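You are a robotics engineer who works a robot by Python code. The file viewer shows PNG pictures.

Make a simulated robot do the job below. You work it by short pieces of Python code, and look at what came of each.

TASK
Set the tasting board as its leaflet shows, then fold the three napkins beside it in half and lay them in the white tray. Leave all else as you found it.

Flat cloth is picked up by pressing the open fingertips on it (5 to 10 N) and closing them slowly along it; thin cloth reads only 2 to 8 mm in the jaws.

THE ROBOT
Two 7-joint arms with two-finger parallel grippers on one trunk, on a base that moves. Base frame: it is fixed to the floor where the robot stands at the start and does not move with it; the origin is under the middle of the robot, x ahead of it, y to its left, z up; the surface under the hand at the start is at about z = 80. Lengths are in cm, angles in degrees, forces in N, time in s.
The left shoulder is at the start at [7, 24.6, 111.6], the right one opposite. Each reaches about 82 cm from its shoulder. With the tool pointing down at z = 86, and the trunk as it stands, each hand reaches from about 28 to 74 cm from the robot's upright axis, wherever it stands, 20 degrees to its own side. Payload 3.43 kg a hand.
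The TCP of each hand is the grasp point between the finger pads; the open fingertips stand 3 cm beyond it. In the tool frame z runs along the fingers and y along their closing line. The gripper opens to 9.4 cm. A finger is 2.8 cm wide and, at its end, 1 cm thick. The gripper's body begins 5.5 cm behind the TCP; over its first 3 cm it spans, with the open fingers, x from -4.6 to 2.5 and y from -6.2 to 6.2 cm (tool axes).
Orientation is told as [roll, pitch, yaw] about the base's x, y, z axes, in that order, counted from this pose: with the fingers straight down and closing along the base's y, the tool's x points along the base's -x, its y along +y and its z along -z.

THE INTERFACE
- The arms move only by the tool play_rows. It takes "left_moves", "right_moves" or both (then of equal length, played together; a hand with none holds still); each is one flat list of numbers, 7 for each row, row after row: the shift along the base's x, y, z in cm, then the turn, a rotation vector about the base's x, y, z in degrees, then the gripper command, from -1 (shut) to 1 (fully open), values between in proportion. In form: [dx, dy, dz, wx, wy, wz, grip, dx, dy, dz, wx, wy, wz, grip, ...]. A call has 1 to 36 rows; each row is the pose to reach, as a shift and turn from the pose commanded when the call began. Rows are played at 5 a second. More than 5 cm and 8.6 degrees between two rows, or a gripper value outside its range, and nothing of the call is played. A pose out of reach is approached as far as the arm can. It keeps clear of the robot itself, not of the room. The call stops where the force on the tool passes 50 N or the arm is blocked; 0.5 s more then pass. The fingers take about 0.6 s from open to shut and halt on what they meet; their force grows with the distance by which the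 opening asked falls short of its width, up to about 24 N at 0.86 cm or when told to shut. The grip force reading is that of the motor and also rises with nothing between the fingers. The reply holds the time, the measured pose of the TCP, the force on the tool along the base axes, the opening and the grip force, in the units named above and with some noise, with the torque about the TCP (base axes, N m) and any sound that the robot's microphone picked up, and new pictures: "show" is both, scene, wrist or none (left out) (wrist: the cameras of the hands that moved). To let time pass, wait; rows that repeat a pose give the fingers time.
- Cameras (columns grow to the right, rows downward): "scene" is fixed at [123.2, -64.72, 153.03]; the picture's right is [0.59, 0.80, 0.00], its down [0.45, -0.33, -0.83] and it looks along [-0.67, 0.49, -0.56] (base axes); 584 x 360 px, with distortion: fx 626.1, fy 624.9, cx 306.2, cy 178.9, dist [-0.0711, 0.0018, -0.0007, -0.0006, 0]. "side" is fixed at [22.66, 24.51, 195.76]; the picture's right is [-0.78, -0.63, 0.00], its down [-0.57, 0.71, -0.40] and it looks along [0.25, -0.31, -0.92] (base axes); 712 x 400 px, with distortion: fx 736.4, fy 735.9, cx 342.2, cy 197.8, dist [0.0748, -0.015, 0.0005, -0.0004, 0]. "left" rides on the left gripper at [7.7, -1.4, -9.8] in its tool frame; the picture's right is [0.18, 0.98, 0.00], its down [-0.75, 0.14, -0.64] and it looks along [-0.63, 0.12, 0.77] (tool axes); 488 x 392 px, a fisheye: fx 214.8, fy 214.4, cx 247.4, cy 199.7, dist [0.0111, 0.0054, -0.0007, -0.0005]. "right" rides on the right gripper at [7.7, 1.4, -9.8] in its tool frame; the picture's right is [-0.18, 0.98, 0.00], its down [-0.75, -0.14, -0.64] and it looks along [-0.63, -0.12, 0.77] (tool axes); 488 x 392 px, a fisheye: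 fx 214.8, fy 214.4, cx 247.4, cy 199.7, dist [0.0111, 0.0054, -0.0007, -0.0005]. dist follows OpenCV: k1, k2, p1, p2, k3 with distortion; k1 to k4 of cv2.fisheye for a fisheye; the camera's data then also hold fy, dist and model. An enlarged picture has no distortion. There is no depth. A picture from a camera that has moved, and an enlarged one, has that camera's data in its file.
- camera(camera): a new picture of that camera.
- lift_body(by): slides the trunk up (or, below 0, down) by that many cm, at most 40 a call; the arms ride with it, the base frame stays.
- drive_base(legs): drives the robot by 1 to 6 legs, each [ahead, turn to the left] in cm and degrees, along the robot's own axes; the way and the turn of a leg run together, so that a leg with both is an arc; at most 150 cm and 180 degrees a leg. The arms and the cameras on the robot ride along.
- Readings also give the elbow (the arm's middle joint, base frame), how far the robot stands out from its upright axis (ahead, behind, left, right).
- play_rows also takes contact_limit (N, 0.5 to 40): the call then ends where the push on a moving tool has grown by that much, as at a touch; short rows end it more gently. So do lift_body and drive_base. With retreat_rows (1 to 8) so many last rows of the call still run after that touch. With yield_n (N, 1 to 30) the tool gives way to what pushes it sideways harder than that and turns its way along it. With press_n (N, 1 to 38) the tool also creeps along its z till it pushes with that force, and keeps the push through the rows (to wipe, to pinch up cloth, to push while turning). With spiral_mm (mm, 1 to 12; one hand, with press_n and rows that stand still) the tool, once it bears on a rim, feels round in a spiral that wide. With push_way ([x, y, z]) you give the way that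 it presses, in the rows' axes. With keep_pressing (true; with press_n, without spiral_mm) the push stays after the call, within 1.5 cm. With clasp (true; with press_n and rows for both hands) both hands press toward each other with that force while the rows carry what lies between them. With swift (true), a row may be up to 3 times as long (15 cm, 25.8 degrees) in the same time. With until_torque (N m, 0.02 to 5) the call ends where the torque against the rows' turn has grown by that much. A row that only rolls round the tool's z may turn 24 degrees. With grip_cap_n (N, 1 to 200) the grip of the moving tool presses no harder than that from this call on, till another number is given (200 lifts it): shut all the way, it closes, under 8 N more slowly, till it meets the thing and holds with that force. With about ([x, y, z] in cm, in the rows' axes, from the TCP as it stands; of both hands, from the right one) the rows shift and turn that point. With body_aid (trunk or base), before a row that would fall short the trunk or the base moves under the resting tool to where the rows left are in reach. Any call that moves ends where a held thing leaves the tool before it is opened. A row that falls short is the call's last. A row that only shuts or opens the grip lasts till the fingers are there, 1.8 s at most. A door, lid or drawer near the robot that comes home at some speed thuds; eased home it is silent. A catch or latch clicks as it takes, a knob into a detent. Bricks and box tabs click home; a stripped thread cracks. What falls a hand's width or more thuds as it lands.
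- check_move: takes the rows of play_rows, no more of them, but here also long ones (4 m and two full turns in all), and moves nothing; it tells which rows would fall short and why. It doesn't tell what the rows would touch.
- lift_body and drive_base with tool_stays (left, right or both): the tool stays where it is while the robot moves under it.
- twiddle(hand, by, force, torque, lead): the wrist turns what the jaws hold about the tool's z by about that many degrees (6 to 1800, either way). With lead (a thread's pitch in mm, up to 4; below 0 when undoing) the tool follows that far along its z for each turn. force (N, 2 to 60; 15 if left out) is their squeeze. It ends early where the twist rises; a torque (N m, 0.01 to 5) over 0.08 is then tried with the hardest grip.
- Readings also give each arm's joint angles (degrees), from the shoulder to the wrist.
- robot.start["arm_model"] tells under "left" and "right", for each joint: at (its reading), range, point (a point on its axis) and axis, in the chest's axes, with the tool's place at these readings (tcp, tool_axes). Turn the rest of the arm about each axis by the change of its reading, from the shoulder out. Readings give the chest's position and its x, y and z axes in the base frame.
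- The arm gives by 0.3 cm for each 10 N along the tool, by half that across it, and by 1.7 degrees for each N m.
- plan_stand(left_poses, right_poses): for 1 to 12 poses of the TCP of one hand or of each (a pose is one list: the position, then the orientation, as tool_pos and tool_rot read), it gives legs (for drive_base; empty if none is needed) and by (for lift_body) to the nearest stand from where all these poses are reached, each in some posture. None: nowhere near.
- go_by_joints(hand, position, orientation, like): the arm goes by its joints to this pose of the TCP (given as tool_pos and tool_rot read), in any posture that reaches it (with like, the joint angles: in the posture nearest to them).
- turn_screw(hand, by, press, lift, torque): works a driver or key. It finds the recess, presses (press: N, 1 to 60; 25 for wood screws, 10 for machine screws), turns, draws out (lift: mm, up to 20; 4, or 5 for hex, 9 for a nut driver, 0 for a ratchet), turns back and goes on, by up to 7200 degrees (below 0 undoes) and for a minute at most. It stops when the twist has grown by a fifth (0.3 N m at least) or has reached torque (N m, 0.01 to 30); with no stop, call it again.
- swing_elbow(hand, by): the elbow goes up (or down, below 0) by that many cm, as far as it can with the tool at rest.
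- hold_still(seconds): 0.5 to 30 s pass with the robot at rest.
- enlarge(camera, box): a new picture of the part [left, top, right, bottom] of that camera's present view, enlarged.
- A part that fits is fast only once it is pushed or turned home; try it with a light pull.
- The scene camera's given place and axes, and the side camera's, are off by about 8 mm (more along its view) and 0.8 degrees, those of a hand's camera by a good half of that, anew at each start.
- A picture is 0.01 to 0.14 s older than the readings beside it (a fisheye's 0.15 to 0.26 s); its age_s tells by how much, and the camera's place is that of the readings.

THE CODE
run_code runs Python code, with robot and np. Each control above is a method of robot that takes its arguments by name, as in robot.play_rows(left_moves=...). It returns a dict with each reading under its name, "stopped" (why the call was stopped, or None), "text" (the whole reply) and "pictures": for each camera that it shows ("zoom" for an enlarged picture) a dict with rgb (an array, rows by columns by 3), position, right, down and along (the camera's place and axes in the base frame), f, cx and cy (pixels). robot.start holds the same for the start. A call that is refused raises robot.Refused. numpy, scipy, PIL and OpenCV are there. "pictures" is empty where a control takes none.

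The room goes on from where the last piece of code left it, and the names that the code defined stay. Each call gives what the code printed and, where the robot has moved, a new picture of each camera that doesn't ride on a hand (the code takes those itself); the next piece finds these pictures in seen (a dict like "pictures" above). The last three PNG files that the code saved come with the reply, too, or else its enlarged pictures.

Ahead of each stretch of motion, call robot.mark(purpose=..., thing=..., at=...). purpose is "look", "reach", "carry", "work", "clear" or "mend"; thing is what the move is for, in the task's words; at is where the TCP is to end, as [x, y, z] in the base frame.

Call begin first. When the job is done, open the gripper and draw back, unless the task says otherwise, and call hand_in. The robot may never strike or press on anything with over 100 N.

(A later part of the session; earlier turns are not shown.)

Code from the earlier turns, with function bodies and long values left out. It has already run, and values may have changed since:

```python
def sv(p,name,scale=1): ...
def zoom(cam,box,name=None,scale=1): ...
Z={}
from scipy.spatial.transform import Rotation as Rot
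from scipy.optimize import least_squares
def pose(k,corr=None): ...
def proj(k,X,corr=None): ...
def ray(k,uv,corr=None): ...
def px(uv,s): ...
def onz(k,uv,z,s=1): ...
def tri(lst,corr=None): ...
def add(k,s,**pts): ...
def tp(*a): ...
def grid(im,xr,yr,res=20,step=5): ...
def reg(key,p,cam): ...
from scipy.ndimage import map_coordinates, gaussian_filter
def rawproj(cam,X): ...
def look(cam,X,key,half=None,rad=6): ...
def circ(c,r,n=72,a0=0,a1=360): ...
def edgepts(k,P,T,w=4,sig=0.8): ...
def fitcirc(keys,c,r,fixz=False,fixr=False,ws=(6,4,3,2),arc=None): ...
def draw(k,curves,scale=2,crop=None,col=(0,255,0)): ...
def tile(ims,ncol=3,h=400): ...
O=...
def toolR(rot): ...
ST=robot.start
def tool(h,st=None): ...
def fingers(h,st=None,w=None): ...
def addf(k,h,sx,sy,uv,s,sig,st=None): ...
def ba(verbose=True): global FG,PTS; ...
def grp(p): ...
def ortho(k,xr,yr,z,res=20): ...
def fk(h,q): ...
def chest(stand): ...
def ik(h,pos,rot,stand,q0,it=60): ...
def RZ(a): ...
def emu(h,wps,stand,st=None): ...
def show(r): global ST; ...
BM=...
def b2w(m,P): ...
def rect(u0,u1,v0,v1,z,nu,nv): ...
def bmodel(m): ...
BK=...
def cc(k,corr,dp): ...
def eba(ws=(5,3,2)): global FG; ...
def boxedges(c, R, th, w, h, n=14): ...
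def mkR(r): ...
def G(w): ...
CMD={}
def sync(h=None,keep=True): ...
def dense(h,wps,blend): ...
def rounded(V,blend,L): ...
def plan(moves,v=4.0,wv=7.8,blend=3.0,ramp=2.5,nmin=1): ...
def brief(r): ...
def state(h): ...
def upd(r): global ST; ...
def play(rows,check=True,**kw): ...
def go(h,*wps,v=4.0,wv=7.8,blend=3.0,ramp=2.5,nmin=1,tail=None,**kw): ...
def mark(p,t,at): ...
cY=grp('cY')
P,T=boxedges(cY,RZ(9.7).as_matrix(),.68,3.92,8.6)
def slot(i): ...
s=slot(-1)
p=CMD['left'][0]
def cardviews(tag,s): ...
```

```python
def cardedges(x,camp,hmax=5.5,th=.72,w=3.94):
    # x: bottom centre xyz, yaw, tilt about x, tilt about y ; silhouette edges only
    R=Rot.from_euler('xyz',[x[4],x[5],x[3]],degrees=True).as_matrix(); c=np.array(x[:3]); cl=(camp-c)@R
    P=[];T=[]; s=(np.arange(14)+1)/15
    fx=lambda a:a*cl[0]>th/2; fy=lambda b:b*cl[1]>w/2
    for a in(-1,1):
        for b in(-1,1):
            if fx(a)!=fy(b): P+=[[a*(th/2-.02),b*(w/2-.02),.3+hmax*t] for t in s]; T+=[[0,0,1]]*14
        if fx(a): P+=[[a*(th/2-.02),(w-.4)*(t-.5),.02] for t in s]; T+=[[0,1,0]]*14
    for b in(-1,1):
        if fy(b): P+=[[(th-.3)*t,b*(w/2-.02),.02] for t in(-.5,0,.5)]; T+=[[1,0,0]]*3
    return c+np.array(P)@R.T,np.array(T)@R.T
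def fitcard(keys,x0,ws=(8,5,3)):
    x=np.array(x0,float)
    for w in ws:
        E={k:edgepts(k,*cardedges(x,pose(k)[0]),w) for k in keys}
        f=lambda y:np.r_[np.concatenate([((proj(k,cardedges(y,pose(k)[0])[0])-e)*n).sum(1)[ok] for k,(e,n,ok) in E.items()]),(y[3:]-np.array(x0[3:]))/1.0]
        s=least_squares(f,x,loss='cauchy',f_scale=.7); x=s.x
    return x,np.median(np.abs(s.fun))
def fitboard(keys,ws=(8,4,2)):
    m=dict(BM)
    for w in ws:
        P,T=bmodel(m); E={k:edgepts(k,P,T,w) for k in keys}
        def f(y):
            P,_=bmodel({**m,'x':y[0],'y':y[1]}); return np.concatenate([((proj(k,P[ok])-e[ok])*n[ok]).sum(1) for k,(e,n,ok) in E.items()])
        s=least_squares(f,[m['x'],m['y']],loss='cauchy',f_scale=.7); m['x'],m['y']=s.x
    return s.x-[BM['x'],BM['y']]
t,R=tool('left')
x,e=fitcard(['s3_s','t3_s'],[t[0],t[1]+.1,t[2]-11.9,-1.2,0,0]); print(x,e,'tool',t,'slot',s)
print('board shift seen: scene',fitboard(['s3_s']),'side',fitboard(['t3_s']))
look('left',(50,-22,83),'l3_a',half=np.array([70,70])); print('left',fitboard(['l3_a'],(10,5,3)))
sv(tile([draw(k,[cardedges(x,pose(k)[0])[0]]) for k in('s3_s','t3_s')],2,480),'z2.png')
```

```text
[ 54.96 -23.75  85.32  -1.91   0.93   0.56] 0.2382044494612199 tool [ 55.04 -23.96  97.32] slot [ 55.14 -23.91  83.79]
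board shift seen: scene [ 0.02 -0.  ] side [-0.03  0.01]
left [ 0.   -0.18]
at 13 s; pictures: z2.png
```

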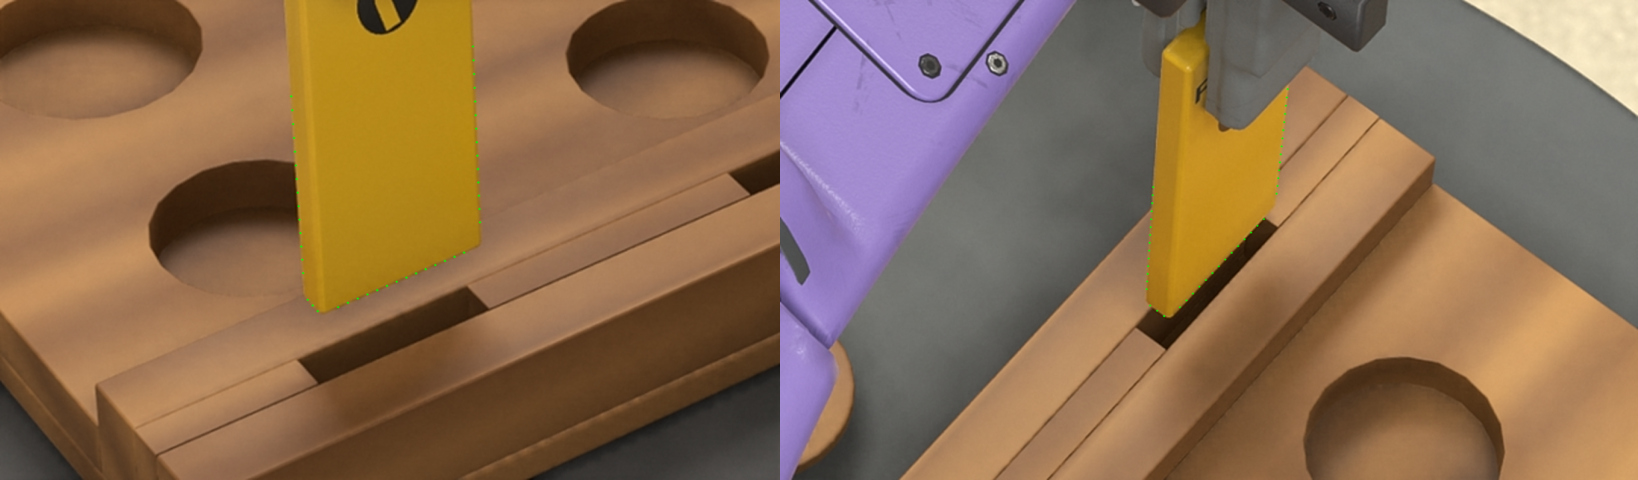

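```python
p=CMD['left'][0]+[.15,-.16,0]
r=go('left',((p[0],p[1],96.7),None),((p[0],p[1],92.75),None),v=0.55,blend=.2,ramp=1.5,contact_limit=4)
look('scene',s+[0,0,2.5],'s4_s',half=np.array([48,30])); look('side',s+[0,0,2],'t4_s',half=np.array([59,33]))
sv(tile([Z[k]['rgb'] for k in('s4_s','t4_s')],2,420),'z2.png')
```

```text
t 15.7 stopped: stopped in row 10 (left hand): the force on the tool changed by as much as was asked; the commanded pose now lies on the row's line, as far along as the tool got ["left joints allow a turn about the tool's z of: [130.0, -210.0]", "stopped in row 10 (left hand): the force on the tool changed by as much as was asked; the commanded pose now lies on the row's line, as far along as the tool got"]
left pos [55.24, -24.13, 93.2] rot [0.1, -0.2, 88.8] F [0.2, -0.2, 0.8] w 0.72 gf 18.9 q [111.9, 29.6, 58.7, 80.5, 86.7, 89.0, -35.1] chest z 111.6
at 16 s; pictures: scene, side, z2.png
```

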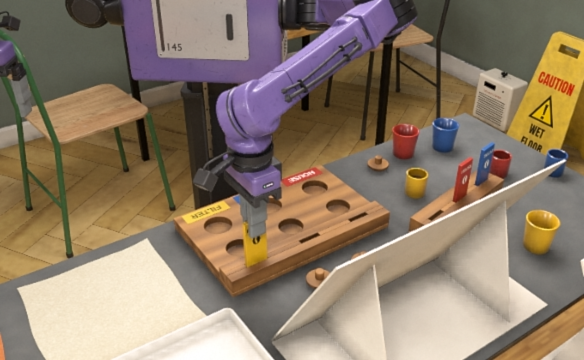

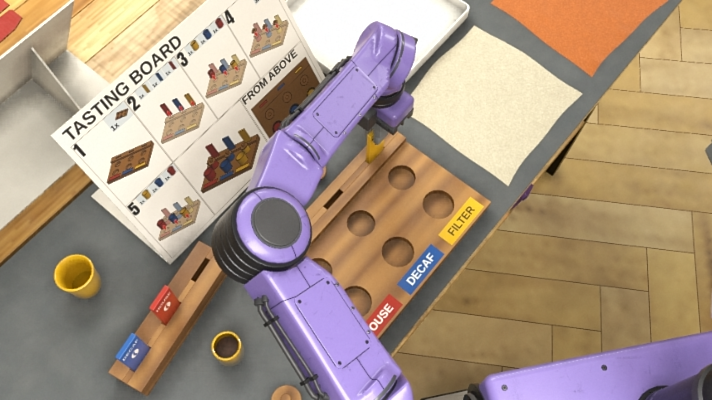

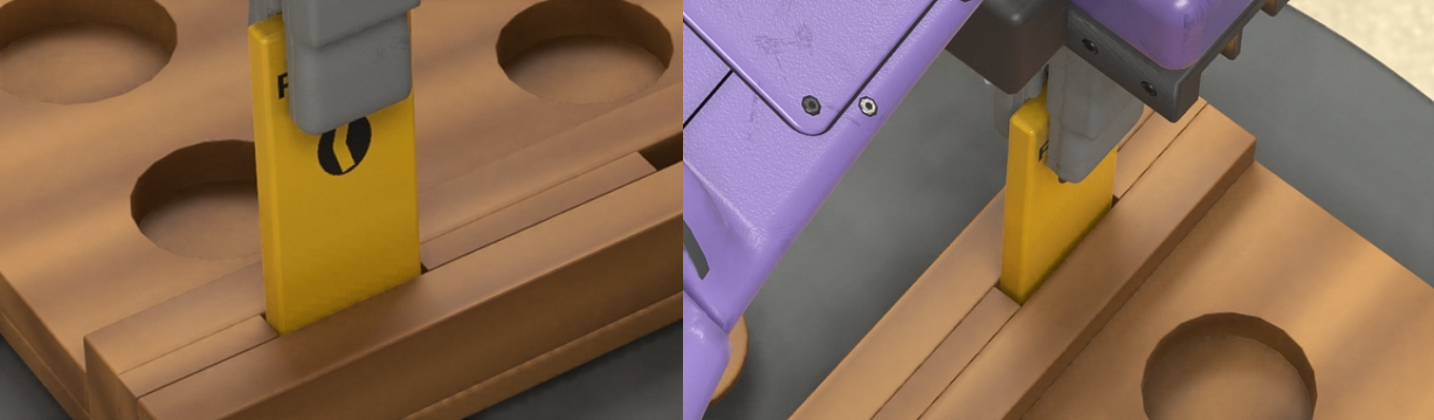

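```python
def release_then(h,w,wps,**kw):
    # one row to open, then the path, in one call
    p,R_,g=CMD[h]; CMD[h]=(p,R_,G(w))
    tail=kw.pop('tail',None); pk={k:kw.pop(k) for k in('v','wv','blend','ramp') if k in kw}
    X=plan({h:wps},**pk)[h]; CMD[h]=(p,R_,g)
    X=np.vstack([[0,0,0,0,0,0,G(w)],X])
    if tail is not None:
        ex=np.repeat(X[-1:],len(tail),0); ex[:,6]=tail; X=np.vstack([X,ex])
    return play({h:X},**kw)
p=CMD['left'][0]; cB=grp('cB')
mark('clear','yellow FILTER card',[p[0],p[1],98])
r=release_then('left',3,[((p[0],p[1],97.6),None)],v=3,ramp=1.5)
mark('reach','blue DECAF card',[cB[0],cB[1],92.9])
r=go('left',((p[0]+.3,p[1]+3,99),None),((cB[0],cB[1],99.5),99.7),((cB[0],cB[1],92.9),99.7),blend=[2,3],v=4,ramp=3)
look('left',cB-[0,0,2],'l5_c',half=np.array([50,50]))
P,T=boxedges(cB,RZ(9.7).as_matrix(),.72,3.92,8.6)
sv(draw('l5_c',[P]+fingers('left'),1.5),'z2.png')
```

```text
t 17.7 stopped: None ["left joints allow a turn about the tool's z of: [130.0, -210.0]"]
left pos [55.27, -24.13, 97.58] rot [0.1, -0.2, 88.8] F [-0.3, -0.3, -0.2] w 3.02 gf 0.1 q [116.3, 29.4, 59.2, 79.7, 87.7, 94.1, -38.3] chest z 111.61
t 21.6 stopped: None ["left joints allow a turn about the tool's z of: [80.0, -300.0]"]
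left pos [61.43, 25.65, 92.9] rot [-0.1, 0.3, 99.9] F [-0.1, -0.6, 0.0] w 3.02 gf 0.1 q [135.4, 119.5, 62.2, 107.6, 20.9, 138.6, -102.4] chest z 111.6
at 22 s; pictures: scene, side, z2.png
```

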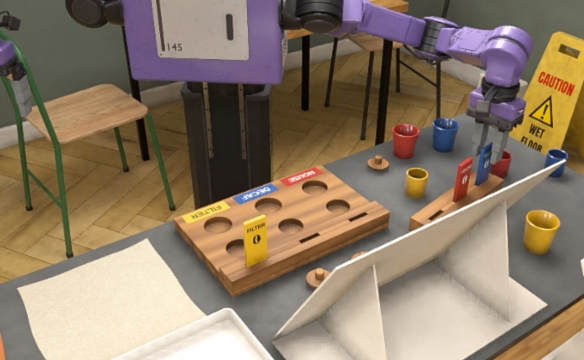

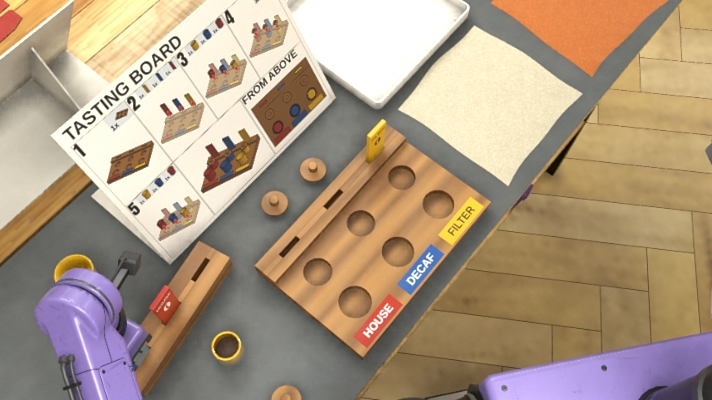

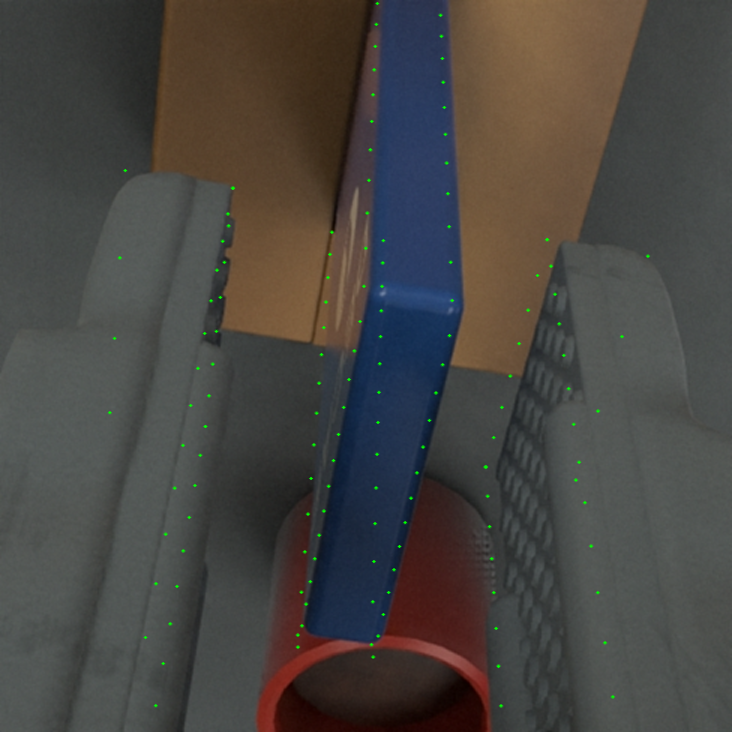

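```python
def grip(h,g=-1,**kw):
    return play({h:np.array([[0,0,0,0,0,0,g]],float)},check=False,**kw)
def measure_card(tag,s):
    look('scene',s+[0,0,2.5],'s%s_s'%tag,half=np.array([48,30])); look('side',s+[0,0,2],'t%s_s'%tag,half=np.array([59,33])); look('left',s+[0,0,1],'l%s_s'%tag,half=np.array([34,34]))
    t,R=tool('left'); ks=['s%s_s'%tag,'t%s_s'%tag]
    x,e=fitcard(ks,[t[0],t[1]+.1,t[2]-12,-1.2,0,0]); print('card',x,e,'tool',t,'slot',s,'need',s[:2]-x[:2])
    B,_=bmodel(BM); P,T=boxedges(t+R@[0,0,0.3],np.c_[R[:,1],R[:,0],-R[:,2]],.72,3.92,11.7,24)
    sv(tile([draw(k,[cardedges(x,pose(k)[0])[0],B]) for k in ks]+[draw('l%s_s'%tag,[P,B])],3,440),'z2.png')
    return x
grip('left',grip_cap_n=15)
assert 0.55<ST['left_grip_width']<0.9
s=slot(0); mark('carry','blue DECAF card',[s[0],s[1],93.1]); p=CMD['left'][0]; yb=90+BM['yaw']
r=go('left',((p[0],p[1],97),99.7),((57,23.8,99.3),98),((s[0]+.1,s[1]+2.5,99.3),yb),((s[0]+.08,s[1]-.12,97.2),yb),blend=[1.0,3,3],v=3.5,ramp=3)
x=measure_card('6',s)
```

```text
t 22.7 stopped: None ["left joints allow a turn about the tool's z of: [80.0, -300.0]"]
left pos [61.42, 25.64, 92.96] rot [-0.1, 0.3, 99.8] F [-0.6, 0.0, 2.7] w 0.73 gf 18.4 q [135.4, 119.4, 62.2, 107.6, 21.0, 138.6, -102.5] chest z 111.61
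t 26.5 stopped: None ["left joints allow a turn about the tool's z of: [130.0, -210.0]"]
left pos [55.43, -13.04, 97.17] rot [-0.3, 0.2, 88.9] F [0.0, 0.2, -0.5] w 0.72 gf 18.2 q [122.7, 51.7, 57.0, 101.8, 78.8, 95.9, -37.5] chest z 111.54
card [ 55.44 -12.89  85.2   -1.45   1.02   0.62] 0.2501919453871881 tool [ 55.43 -13.04  97.17] slot [ 55.36 -12.93  83.79] need [-0.09 -0.04]
at 26 s; pictures: scene, side, z2.png
```

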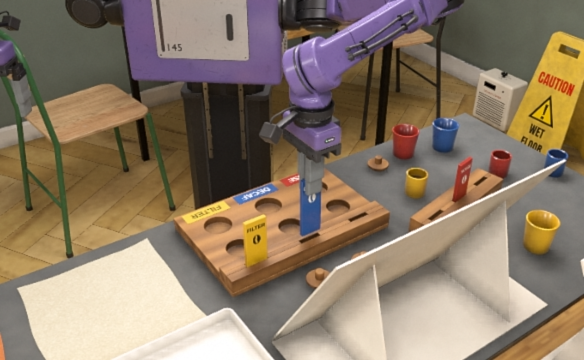

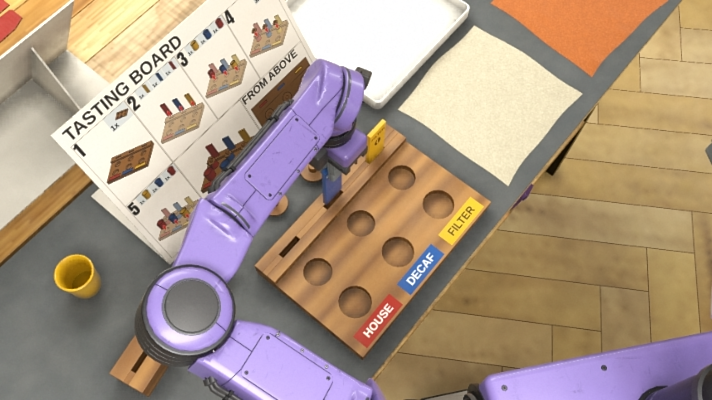

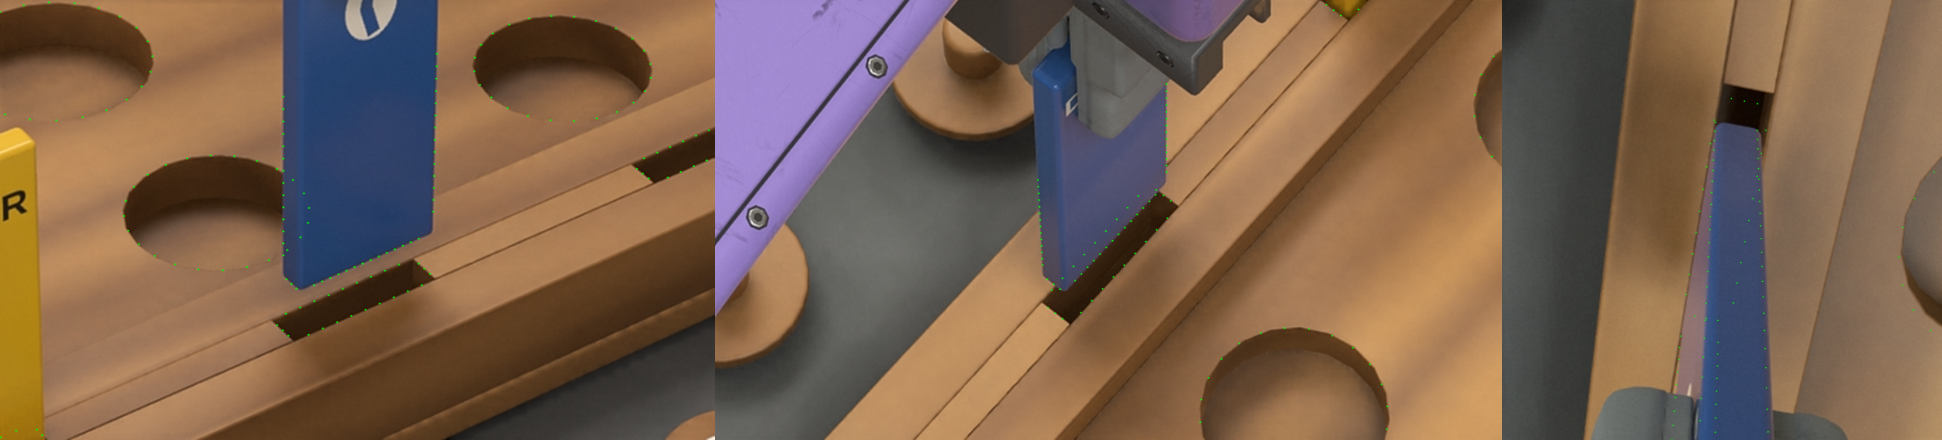

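```python
def insert_card(d):
    p=CMD['left'][0]+[d[0],d[1],0]
    r=go('left',((p[0],p[1],96.6),None),((p[0],p[1],92.85),None),v=0.55,blend=.2,ramp=1.5,contact_limit=4)
    return ST['left_tool_pos'][2]<93.45
ok=insert_card([-.09,-.04]); assert ok
p=CMD['left'][0]; cR=grp('cR')
mark('clear','blue DECAF card',[p[0],p[1],97.6])
r=release_then('left',3,[((p[0],p[1],97.6),None)],v=3,ramp=1.5)
mark('reach','red HOUSE card',[cR[0],cR[1],92.9])
r=go('left',((p[0]+.3,p[1]+3,99),None),((cR[0],cR[1],99.5),99.7),((cR[0],cR[1],92.9),99.7),blend=[2,3],v=4,ramp=3)
look('left',cR-[0,0,2],'l7_c',half=np.array([50,50]))
P,T=boxedges(cR,RZ(9.7).as_matrix(),.72,3.92,8.6)
sv(draw('l7_c',[P]+fingers('left'),1.2),'z2.png')
```

```text
t 29.2 stopped: stopped in row 10 (left hand): the force on the tool changed by as much as was asked; the commanded pose now lies on the row's line, as far along as the tool got ["left joints allow a turn about the tool's z of: [130.0, -210.0]", "stopped in row 10 (left hand): the force on the tool changed by as much as was asked; the commanded pose now lies on the row's line, as far along as the tool got"]
left pos [55.39, -13.05, 93.18] rot [-0.3, 0.2, 88.9] F [-0.1, -0.8, 0.6] w 0.72 gf 18.0 q [118.3, 51.9, 56.2, 102.5, 77.7, 90.4, -34.3] chest z 111.53
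t 30.7 stopped: None ["left joints allow a turn about the tool's z of: [130.0, -210.0]"]
left pos [55.38, -13.03, 97.61] rot [-0.3, 0.3, 88.9] F [-0.3, -0.5, -0.1] w 3.02 gf 0.0 q [123.4, 51.7, 56.8, 101.9, 79.2, 96.3, -37.8] chest z 111.54
t 33.6 stopped: None ["left joints allow a turn about the tool's z of: [90.0, -280.0]"]
left pos [62.72, 17.78, 92.91] rot [0.2, 0.0, 99.7] F [-0.1, -0.4, 0.6] w 3.02 gf 0.1 q [145.1, 109.6, 47.2, 107.7, 29.1, 132.4, -86.0] chest z 111.54
at 34 s; pictures: scene, side, z2.png
```

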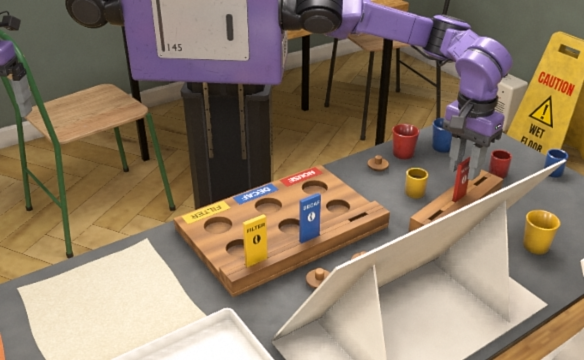

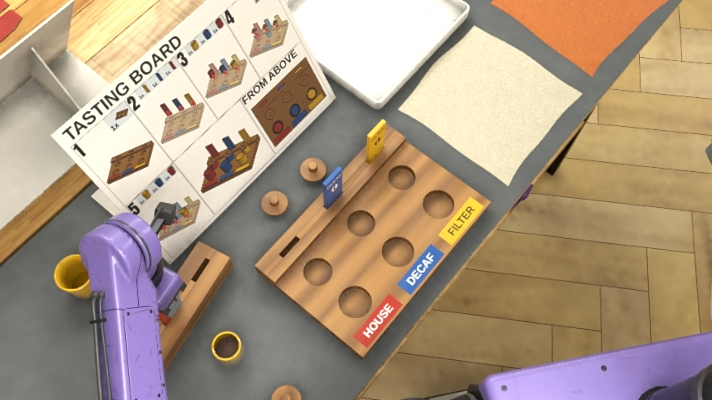

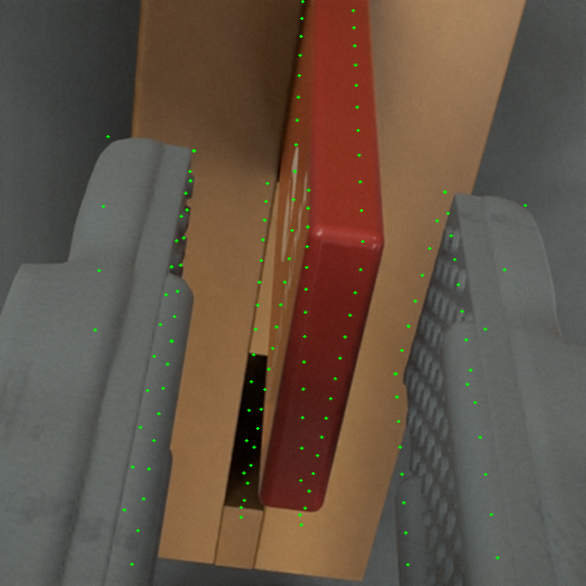

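```python
grip('left',grip_cap_n=15)
assert 0.55<ST['left_grip_width']<0.9
s=slot(1); mark('carry','red HOUSE card',[s[0],s[1],93.1]); p=CMD['left'][0]
r=go('left',((p[0],p[1],97),99.7),((61.5,15,99),98),((s[0]+.5,s[1]+2.5,99),yb),((s[0],s[1]-.13,97.2),yb),blend=[1.0,3,3],v=3.5,ramp=3)
x=measure_card('8',s)
```

```text
t 34.8 stopped: None ["left joints allow a turn about the tool's z of: [90.0, -280.0]"]
left pos [62.69, 17.75, 92.96] rot [0.3, 0.0, 99.8] F [-0.7, -0.4, 1.4] w 0.74 gf 17.0 q [145.1, 109.6, 47.1, 107.6, 29.2, 132.5, -86.1] chest z 111.54
t 37.3 stopped: None ["left joints allow a turn about the tool's z of: [120.0, -220.0]"]
left pos [55.56, -2.1, 97.23] rot [0.3, -0.2, 88.8] F [0.4, -0.2, -0.3] w 0.72 gf 16.3 q [139.8, 72.1, 42.7, 115.3, 70.8, 103.1, -47.0] chest z 111.54
card [55.45 -1.91 85.26 -1.51  0.24  0.1 ] 0.22722429814795175 tool [55.56 -2.1  97.23] slot [55.57 -1.95 83.79] need [ 0.12 -0.04]
at 37 s; pictures: scene, side, z2.png
```

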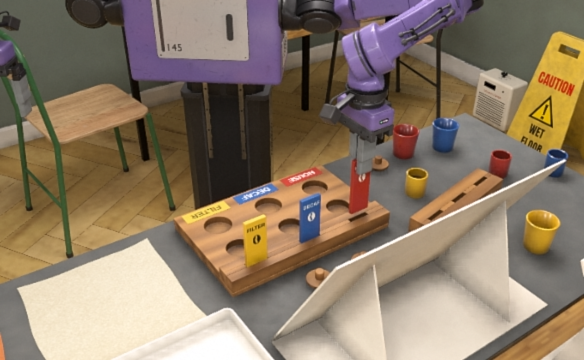

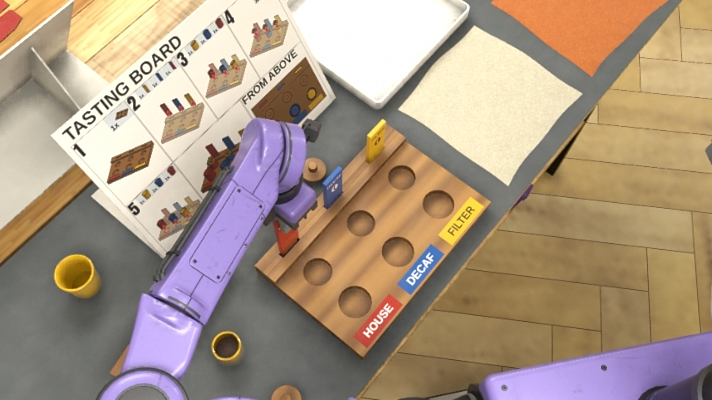

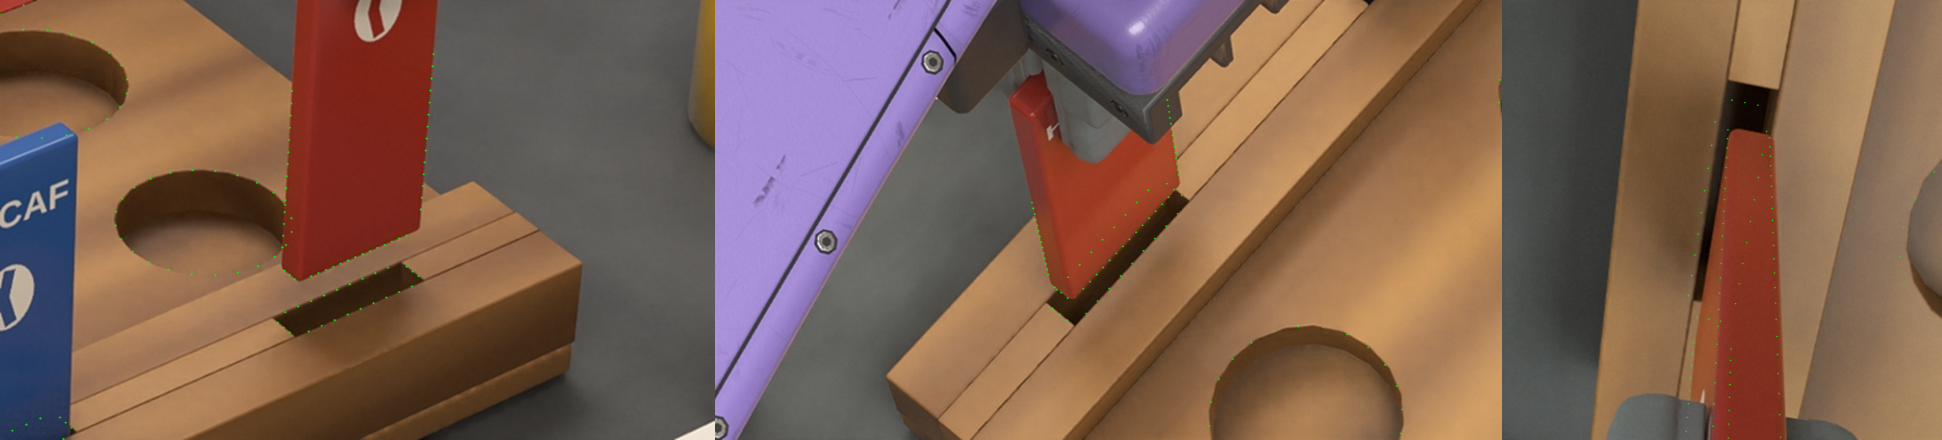

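```python
ok=insert_card([.11,-.04]); assert ok
O0=dict(CR=(39.6,24.9,86.25,3.03),CB=(42.75,34.45,86.25,3.03),CY=(78.0,22.6,86.25,3.03),JY=(52.35,16.15,84.85,2.17),JR=(57.65,36.3,84.85,2.17),JB=(64.55,46.75,84.85,2.17))
look('side',(52.3,16.1,84),'t_JY',half=np.array([59,33]))
for n in('JR','JB','CR','CB','JY'): look('scene',np.array(O0[n][:3])-[0,0,2],'s_'+n,half=np.array([48,30]))
ims=[]
for n,keys in dict(JY=['s_JY','t_JY','l0_JY'],JR=['s_JR','l0_JR'],JB=['s_JB','l0_JB'],CR=['s_CR','l0_CR'],CB=['s_CB','l0_CB'],CY=['s_CY','t_CY']).items():
    O[n],e=fitcirc(keys,O0[n][:3],O0[n][3],ws=(4,3,2)); print(n,O[n],round(e,2))
    for k in keys[:1]+keys[-1:]:
        im=draw(k,[circ(O[n][:3],O[n][3],36),circ((O[n][0],O[n][1],80.35),2.43 if n[0]=='C' else 2.17,36)])
        u=(proj(k,np.array(O[n][:3])-[0,0,1.5])[0]*2).astype(int); im=np.pad(im,((300,300),(300,300),(0,0))); ims.append(im[u[1]+20:u[1]+580,u[0]+20:u[0]+580])
sv(tile(ims,4,400),'z1.png')
```

```text
t 40.0 stopped: stopped in row 10 (left hand): the force on the tool changed by as much as was asked; the commanded pose now lies on the row's line, as far along as the tool got ["left joints allow a turn about the tool's z of: [130.0, -220.0]", "stopped in row 10 (left hand): the force on the tool changed by as much as was asked; the commanded pose now lies on the row's line, as far along as the tool got"]
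left pos [55.7, -2.14, 93.18] rot [0.3, -0.1, 88.8] F [-0.7, -0.3, 1.0] w 0.72 gf 15.9 q [134.8, 72.2, 41.4, 115.6, 70.3, 96.1, -43.5] chest z 111.53
JY [52.38 16.31 84.79  2.18] 0.51
JR [57.59 36.45 84.78  2.14] 0.37
JB [64.48 46.7  84.92  2.04] 0.51
CR [39.69 25.08 86.15  2.99] 0.33
CB [42.79 34.64 86.15  2.98] 0.34
CY [78.07 22.59 86.29  2.98] 0.32
at 40 s; pictures: scene, side, z1.png
```

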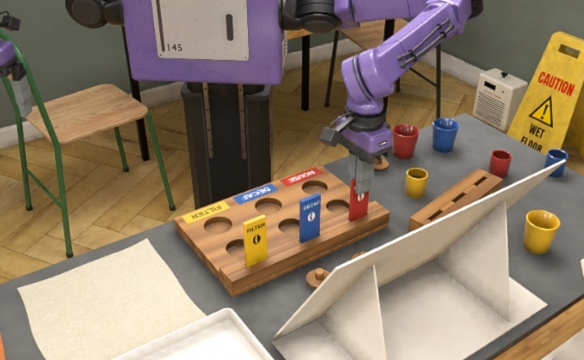

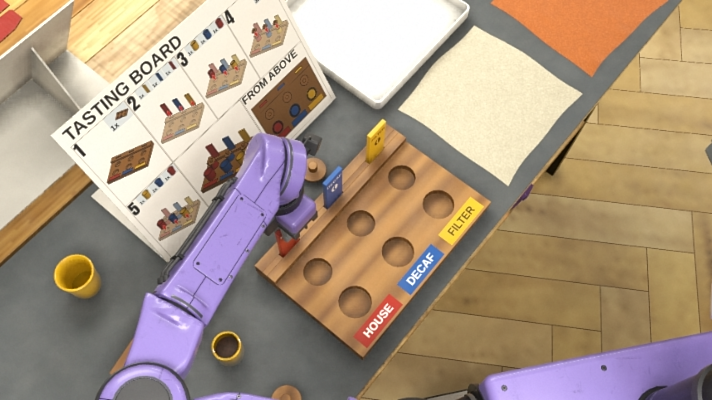

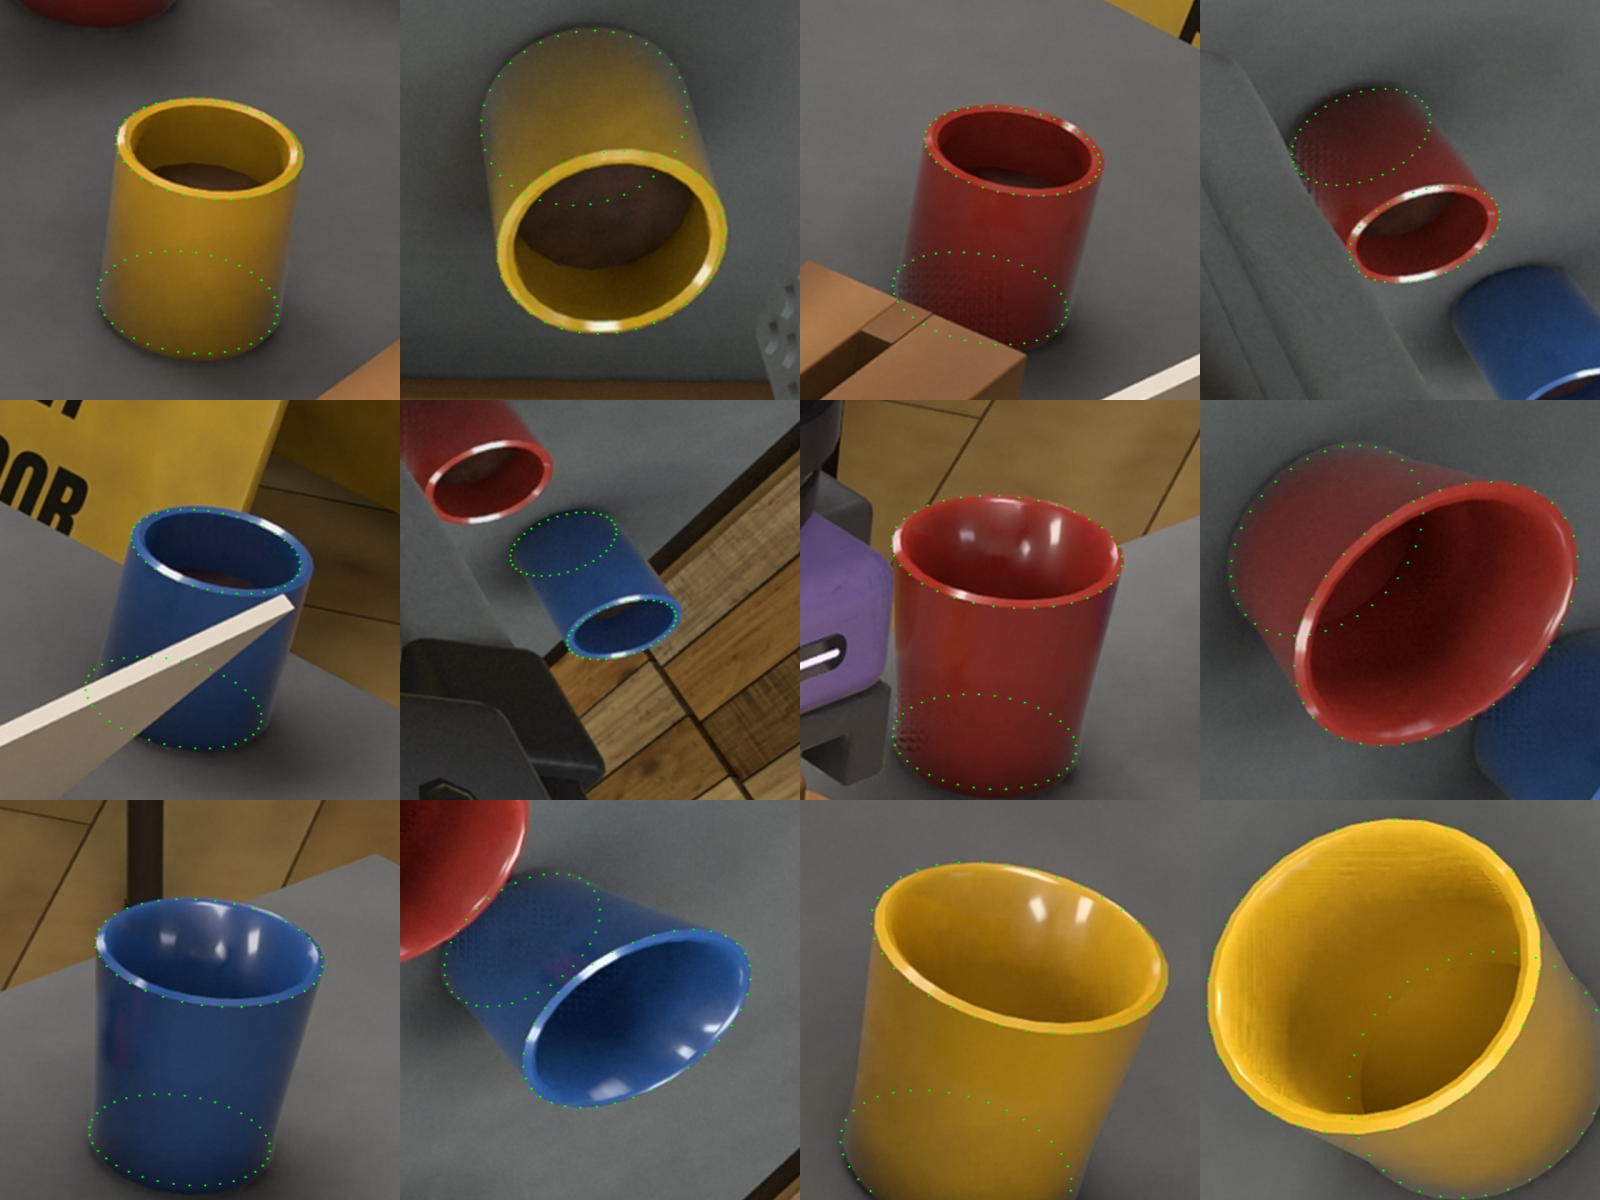

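```python
p=CMD['left'][0]; J=O['JY']
mark('clear','red HOUSE card',[p[0],p[1],97.6])
r=release_then('left',3,[((p[0],p[1],97.6),None)],v=3,ramp=1.5)
mark('reach','yellow jar',[J[0],J[1],86])
r=go('left',((54.5,6,98),65,G(5)),((J[0],J[1]-.1,93.5),25,G(6.4)),((J[0],J[1]-.1,86),25),blend=[3,3],v=3.5,ramp=3)
def ingrip(tag,z,rad,guess):
    k='l%s_g'%tag; look('left',[guess[0],guess[1],z],k,half=np.array([75,75]))
    c,e=fitcirc([k],(guess[0],guess[1],z),rad,fixz=True,fixr=False,ws=(10,6,3)); t,R=tool('left')
    print('rim',c,round(e,2),'in tool',(c[:3]-t)@R); sv(draw(k,[circ(c[:3],c[3])]+fingers('left'),1.4),'z2.png'); return c
c=ingrip('9',84.8,2.19,J)
```

```text
t 41.6 stopped: None ["left joints allow a turn about the tool's z of: [120.0, -220.0]"]
left pos [55.65, -2.15, 97.56] rot [0.3, 0.0, 88.8] F [-0.1, -0.7, -0.4] w 3.02 gf 0.0 q [140.3, 71.8, 42.5, 115.0, 71.2, 103.3, -47.3] chest z 111.54
t 44.7 stopped: None ["left joints allow a turn about the tool's z of: [40.0, -360.0]"]
left pos [52.38, 16.24, 86.05] rot [-0.2, 0.1, 25.0] F [0.0, -0.4, 0.4] w 6.47 gf 0.2 q [128.6, 124.8, 50.7, 130.1, 28.0, 122.3, -146.3] chest z 111.54
rim [52.35 16.24 84.8   1.99] 0.53 in tool [0.02 0.01 1.25]
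at 45 s; pictures: scene, side, z2.png
```

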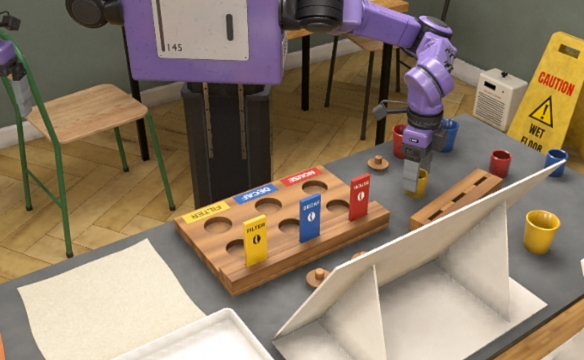

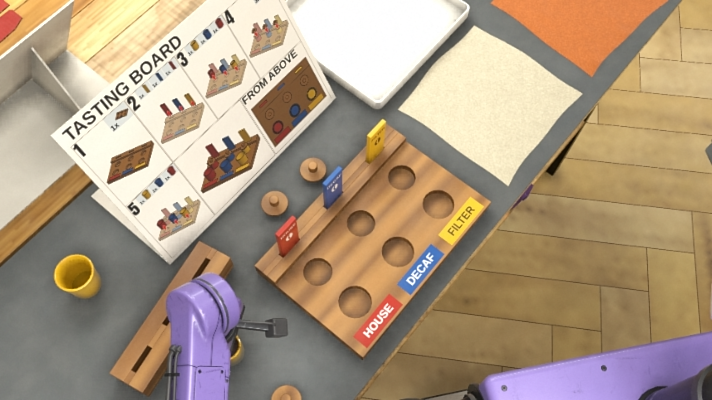

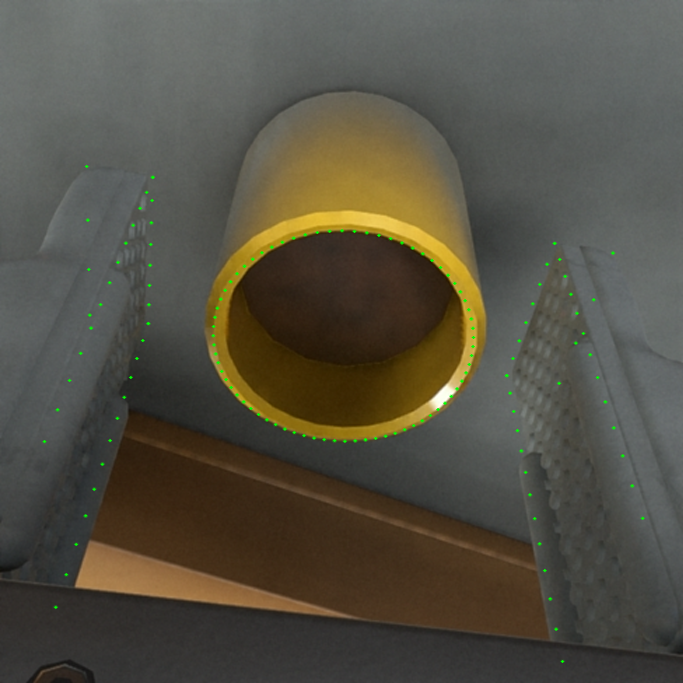

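```python
def gradmap(k,sig=1.0):
    im=gaussian_filter(Z[k]['rgb'].astype(float),(sig,sig,0)); return np.gradient(im,axis=1),np.gradient(im,axis=0)
def ringscore(k,gm,circles,n=90,arc=None):
    sc=0
    for c,r,*a in circles:
        P=circ(c,r,n,*(a[0] if a else(0,360))); uv=proj(k,P); T=np.c_[-(P[:,1]-c[1]),P[:,0]-c[0],np.zeros(n)]; t=proj(k,P+.01*T)-uv; t/=np.linalg.norm(t,axis=1)[:,None]
        g=np.stack([map_coordinates(gm[0][...,j],[uv[:,1],uv[:,0]],order=1)*t[:,1]-map_coordinates(gm[1][...,j],[uv[:,1],uv[:,0]],order=1)*t[:,0] for j in range(3)],1)
        sc+=np.sqrt(np.linalg.norm(g,axis=1)).mean()
    return sc
from scipy.optimize import minimize
def fitring(keys,c,ro,ri,span=.4,freez=False,freer=False):
    gm={k:gradmap(k,1.5) for k in keys}; c=np.array(c[:3],float)
    f=lambda x,z,a,b:-sum(ringscore(k,gm[k],[((x[0],x[1],z),a)]+([((x[0],x[1],z),b)] if b else [])) for k in keys)
    g=np.arange(-span,span+.01,.07); best=min((f(c[:2]+[a,b],c[2],ro,ri),a,b) for a in g for b in g)
    x0=np.r_[c[:2]+best[1:],c[2],ro,ri]; fr=np.array([1,1,freez,freer,freer and ri>0],bool)
    def F(y): x=x0.copy(); x[fr]=y; return f(x[:2],x[2],x[3],x[4])
    y0=x0[fr]; s=minimize(F,y0,method='Nelder-Mead',options=dict(initial_simplex=np.vstack([y0,y0+.04*np.eye(len(y0))]),xatol=.003,fatol=1e-4)); x=x0.copy(); x[fr]=s.x
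    return x,-s.fun
print(fitring(['t_JY','s_JY','l0_JY'],O['JY'],2.17,1.85,freez=True,freer=True))
x,e=fitring(['l9_g'],O['JY'],2.17,1.85,freer=True); t,R=tool('left'); print(x,e,(x[:3]-t)@R)
sv(draw('l9_g',[circ(x[:3],x[3]),circ(x[:3],x[4]),circ((x[0],x[1],80.2),2.17)],1.4),'z2.png')
for n in('JR','JB'): print(n,fitring(['s_'+n,'l0_'+n],np.r_[O[n][:2],84.8],2.17,1.85,freez=True))
```

```text
(array([52.39, 16.33, 84.79,  2.19,  1.88]), np.float64(34.51019775495609))
[52.2  16.17 84.79  2.13  1.83] 10.231860804545558 [0.19 0.02 1.26]
JR (array([57.59, 36.44, 84.78,  2.17,  1.85]), np.float64(18.12165716010619))
JB (array([64.54, 46.93, 84.88,  2.17,  1.85]), np.float64(19.211144452093805))
at 45 s; pictures: z2.png
```

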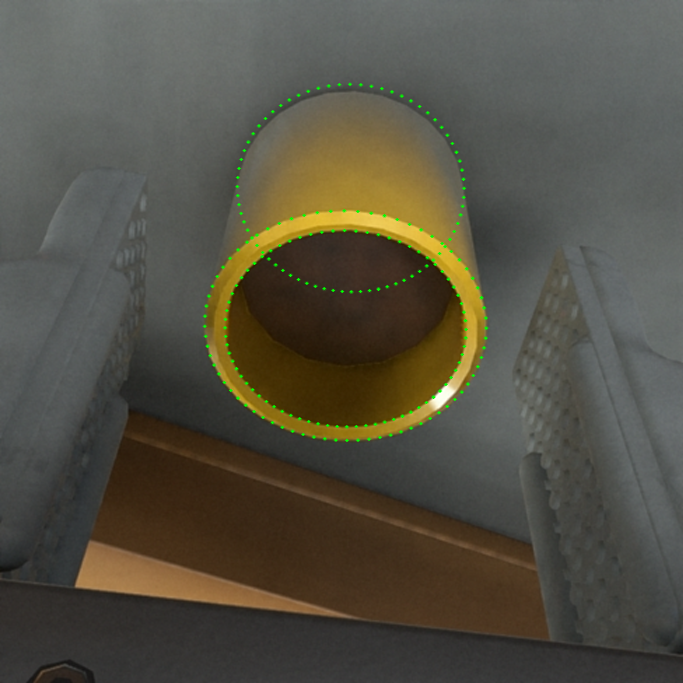

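```python
O['JR']=np.array([57.6,36.45,84.8,2.18]); O['JB']=np.array([64.58,46.9,84.8,2.18])
def well(kind,i): return b2w(BM,[BM['uj'] if kind=='j' else BM['uc'],i*BM['sp'],BM['zt']])[0]
def measure_round(tag,w,drop,ro,ri,hgt,rb):
    t,R=tool('left'); g=t-[0,0,drop]; ks=['s%s_w'%tag,'t%s_w'%tag]; kl='l%s_w'%tag
    look('scene',w+[0,0,2.8],ks[0],half=np.array([48,30])); look('side',w+[0,0,2.5],ks[1],half=np.array([59,33])); look('left',g-[0,0,1.5],kl,half=np.array([75,75]))
    x,e=fitring([kl],g,ro,ri,freez=True); print('rim by hand cam',x[:3],'rel tool',x[:3]-t,round(e,1))
    db=fitboard([kl],(14,8,4)); print('board shift in hand cam',db,'=> need',w[:2]+db-x[:2])
    y,e=fitring(ks,g,ro,ri,freez=True); print('rim by fixed cams',y[:3],round(e,1),'need',w[:2]-y[:2])
    B,_=bmodel(BM)
    sv(tile([draw(k,[circ(y[:3],ro),circ(y[:3]-[0,0,hgt],rb),B]) for k in ks]+[draw(kl,[circ(x[:3],ro),circ(x[:3]-[0,0,hgt],rb),B+[*db,0]])],2,520),'z2.png')
grip('left',grip_cap_n=12)
assert 3.9<ST['left_grip_width']<4.6
w=well('j',-1); mark('carry','yellow jar',[w[0],w[1],87]); p=CMD['left'][0]
r=go('left',((p[0],p[1],90.6),25),((48.6,6,90.8),10),((48.6,w[1]+3,90.8),0),((w[0],w[1]-.15,89.3),-1),blend=[2.5,4,3],v=3.2,ramp=3.5)
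measure_round('10',w,1.4,2.19,1.88,4.6,2.19)
```

```text
t 45.8 stopped: None ["left joints allow a turn about the tool's z of: [40.0, -360.0]"]
left pos [52.38, 16.2, 86.0] rot [-0.2, 0.1, 25.0] F [0.4, -0.7, 0.4] w 4.32 gf 8.5 q [128.6, 124.8, 50.5, 130.1, 28.0, 122.2, -146.2] chest z 111.54
t 49.7 stopped: None ["left joints allow a turn about the tool's z of: [60.0, -280.0]"]
left pos [49.1, -23.98, 89.3] rot [0.2, 0.1, -0.9] F [-0.1, 0.4, -0.2] w 4.32 gf 11.9 q [114.0, 27.8, 53.5, 92.2, 90.1, 78.3, -110.5] chest z 111.55
rim by hand cam [ 49.13 -23.99  88.06] rel tool [ 0.03 -0.01 -1.24] 8.4
board shift in hand cam [-0.05 -0.18] => need [-0.03  0.01]
rim by fixed cams [ 48.94 -23.79  87.87] 8.7 need [ 0.21 -0.  ]
at 50 s; pictures: scene, side, z2.png
```

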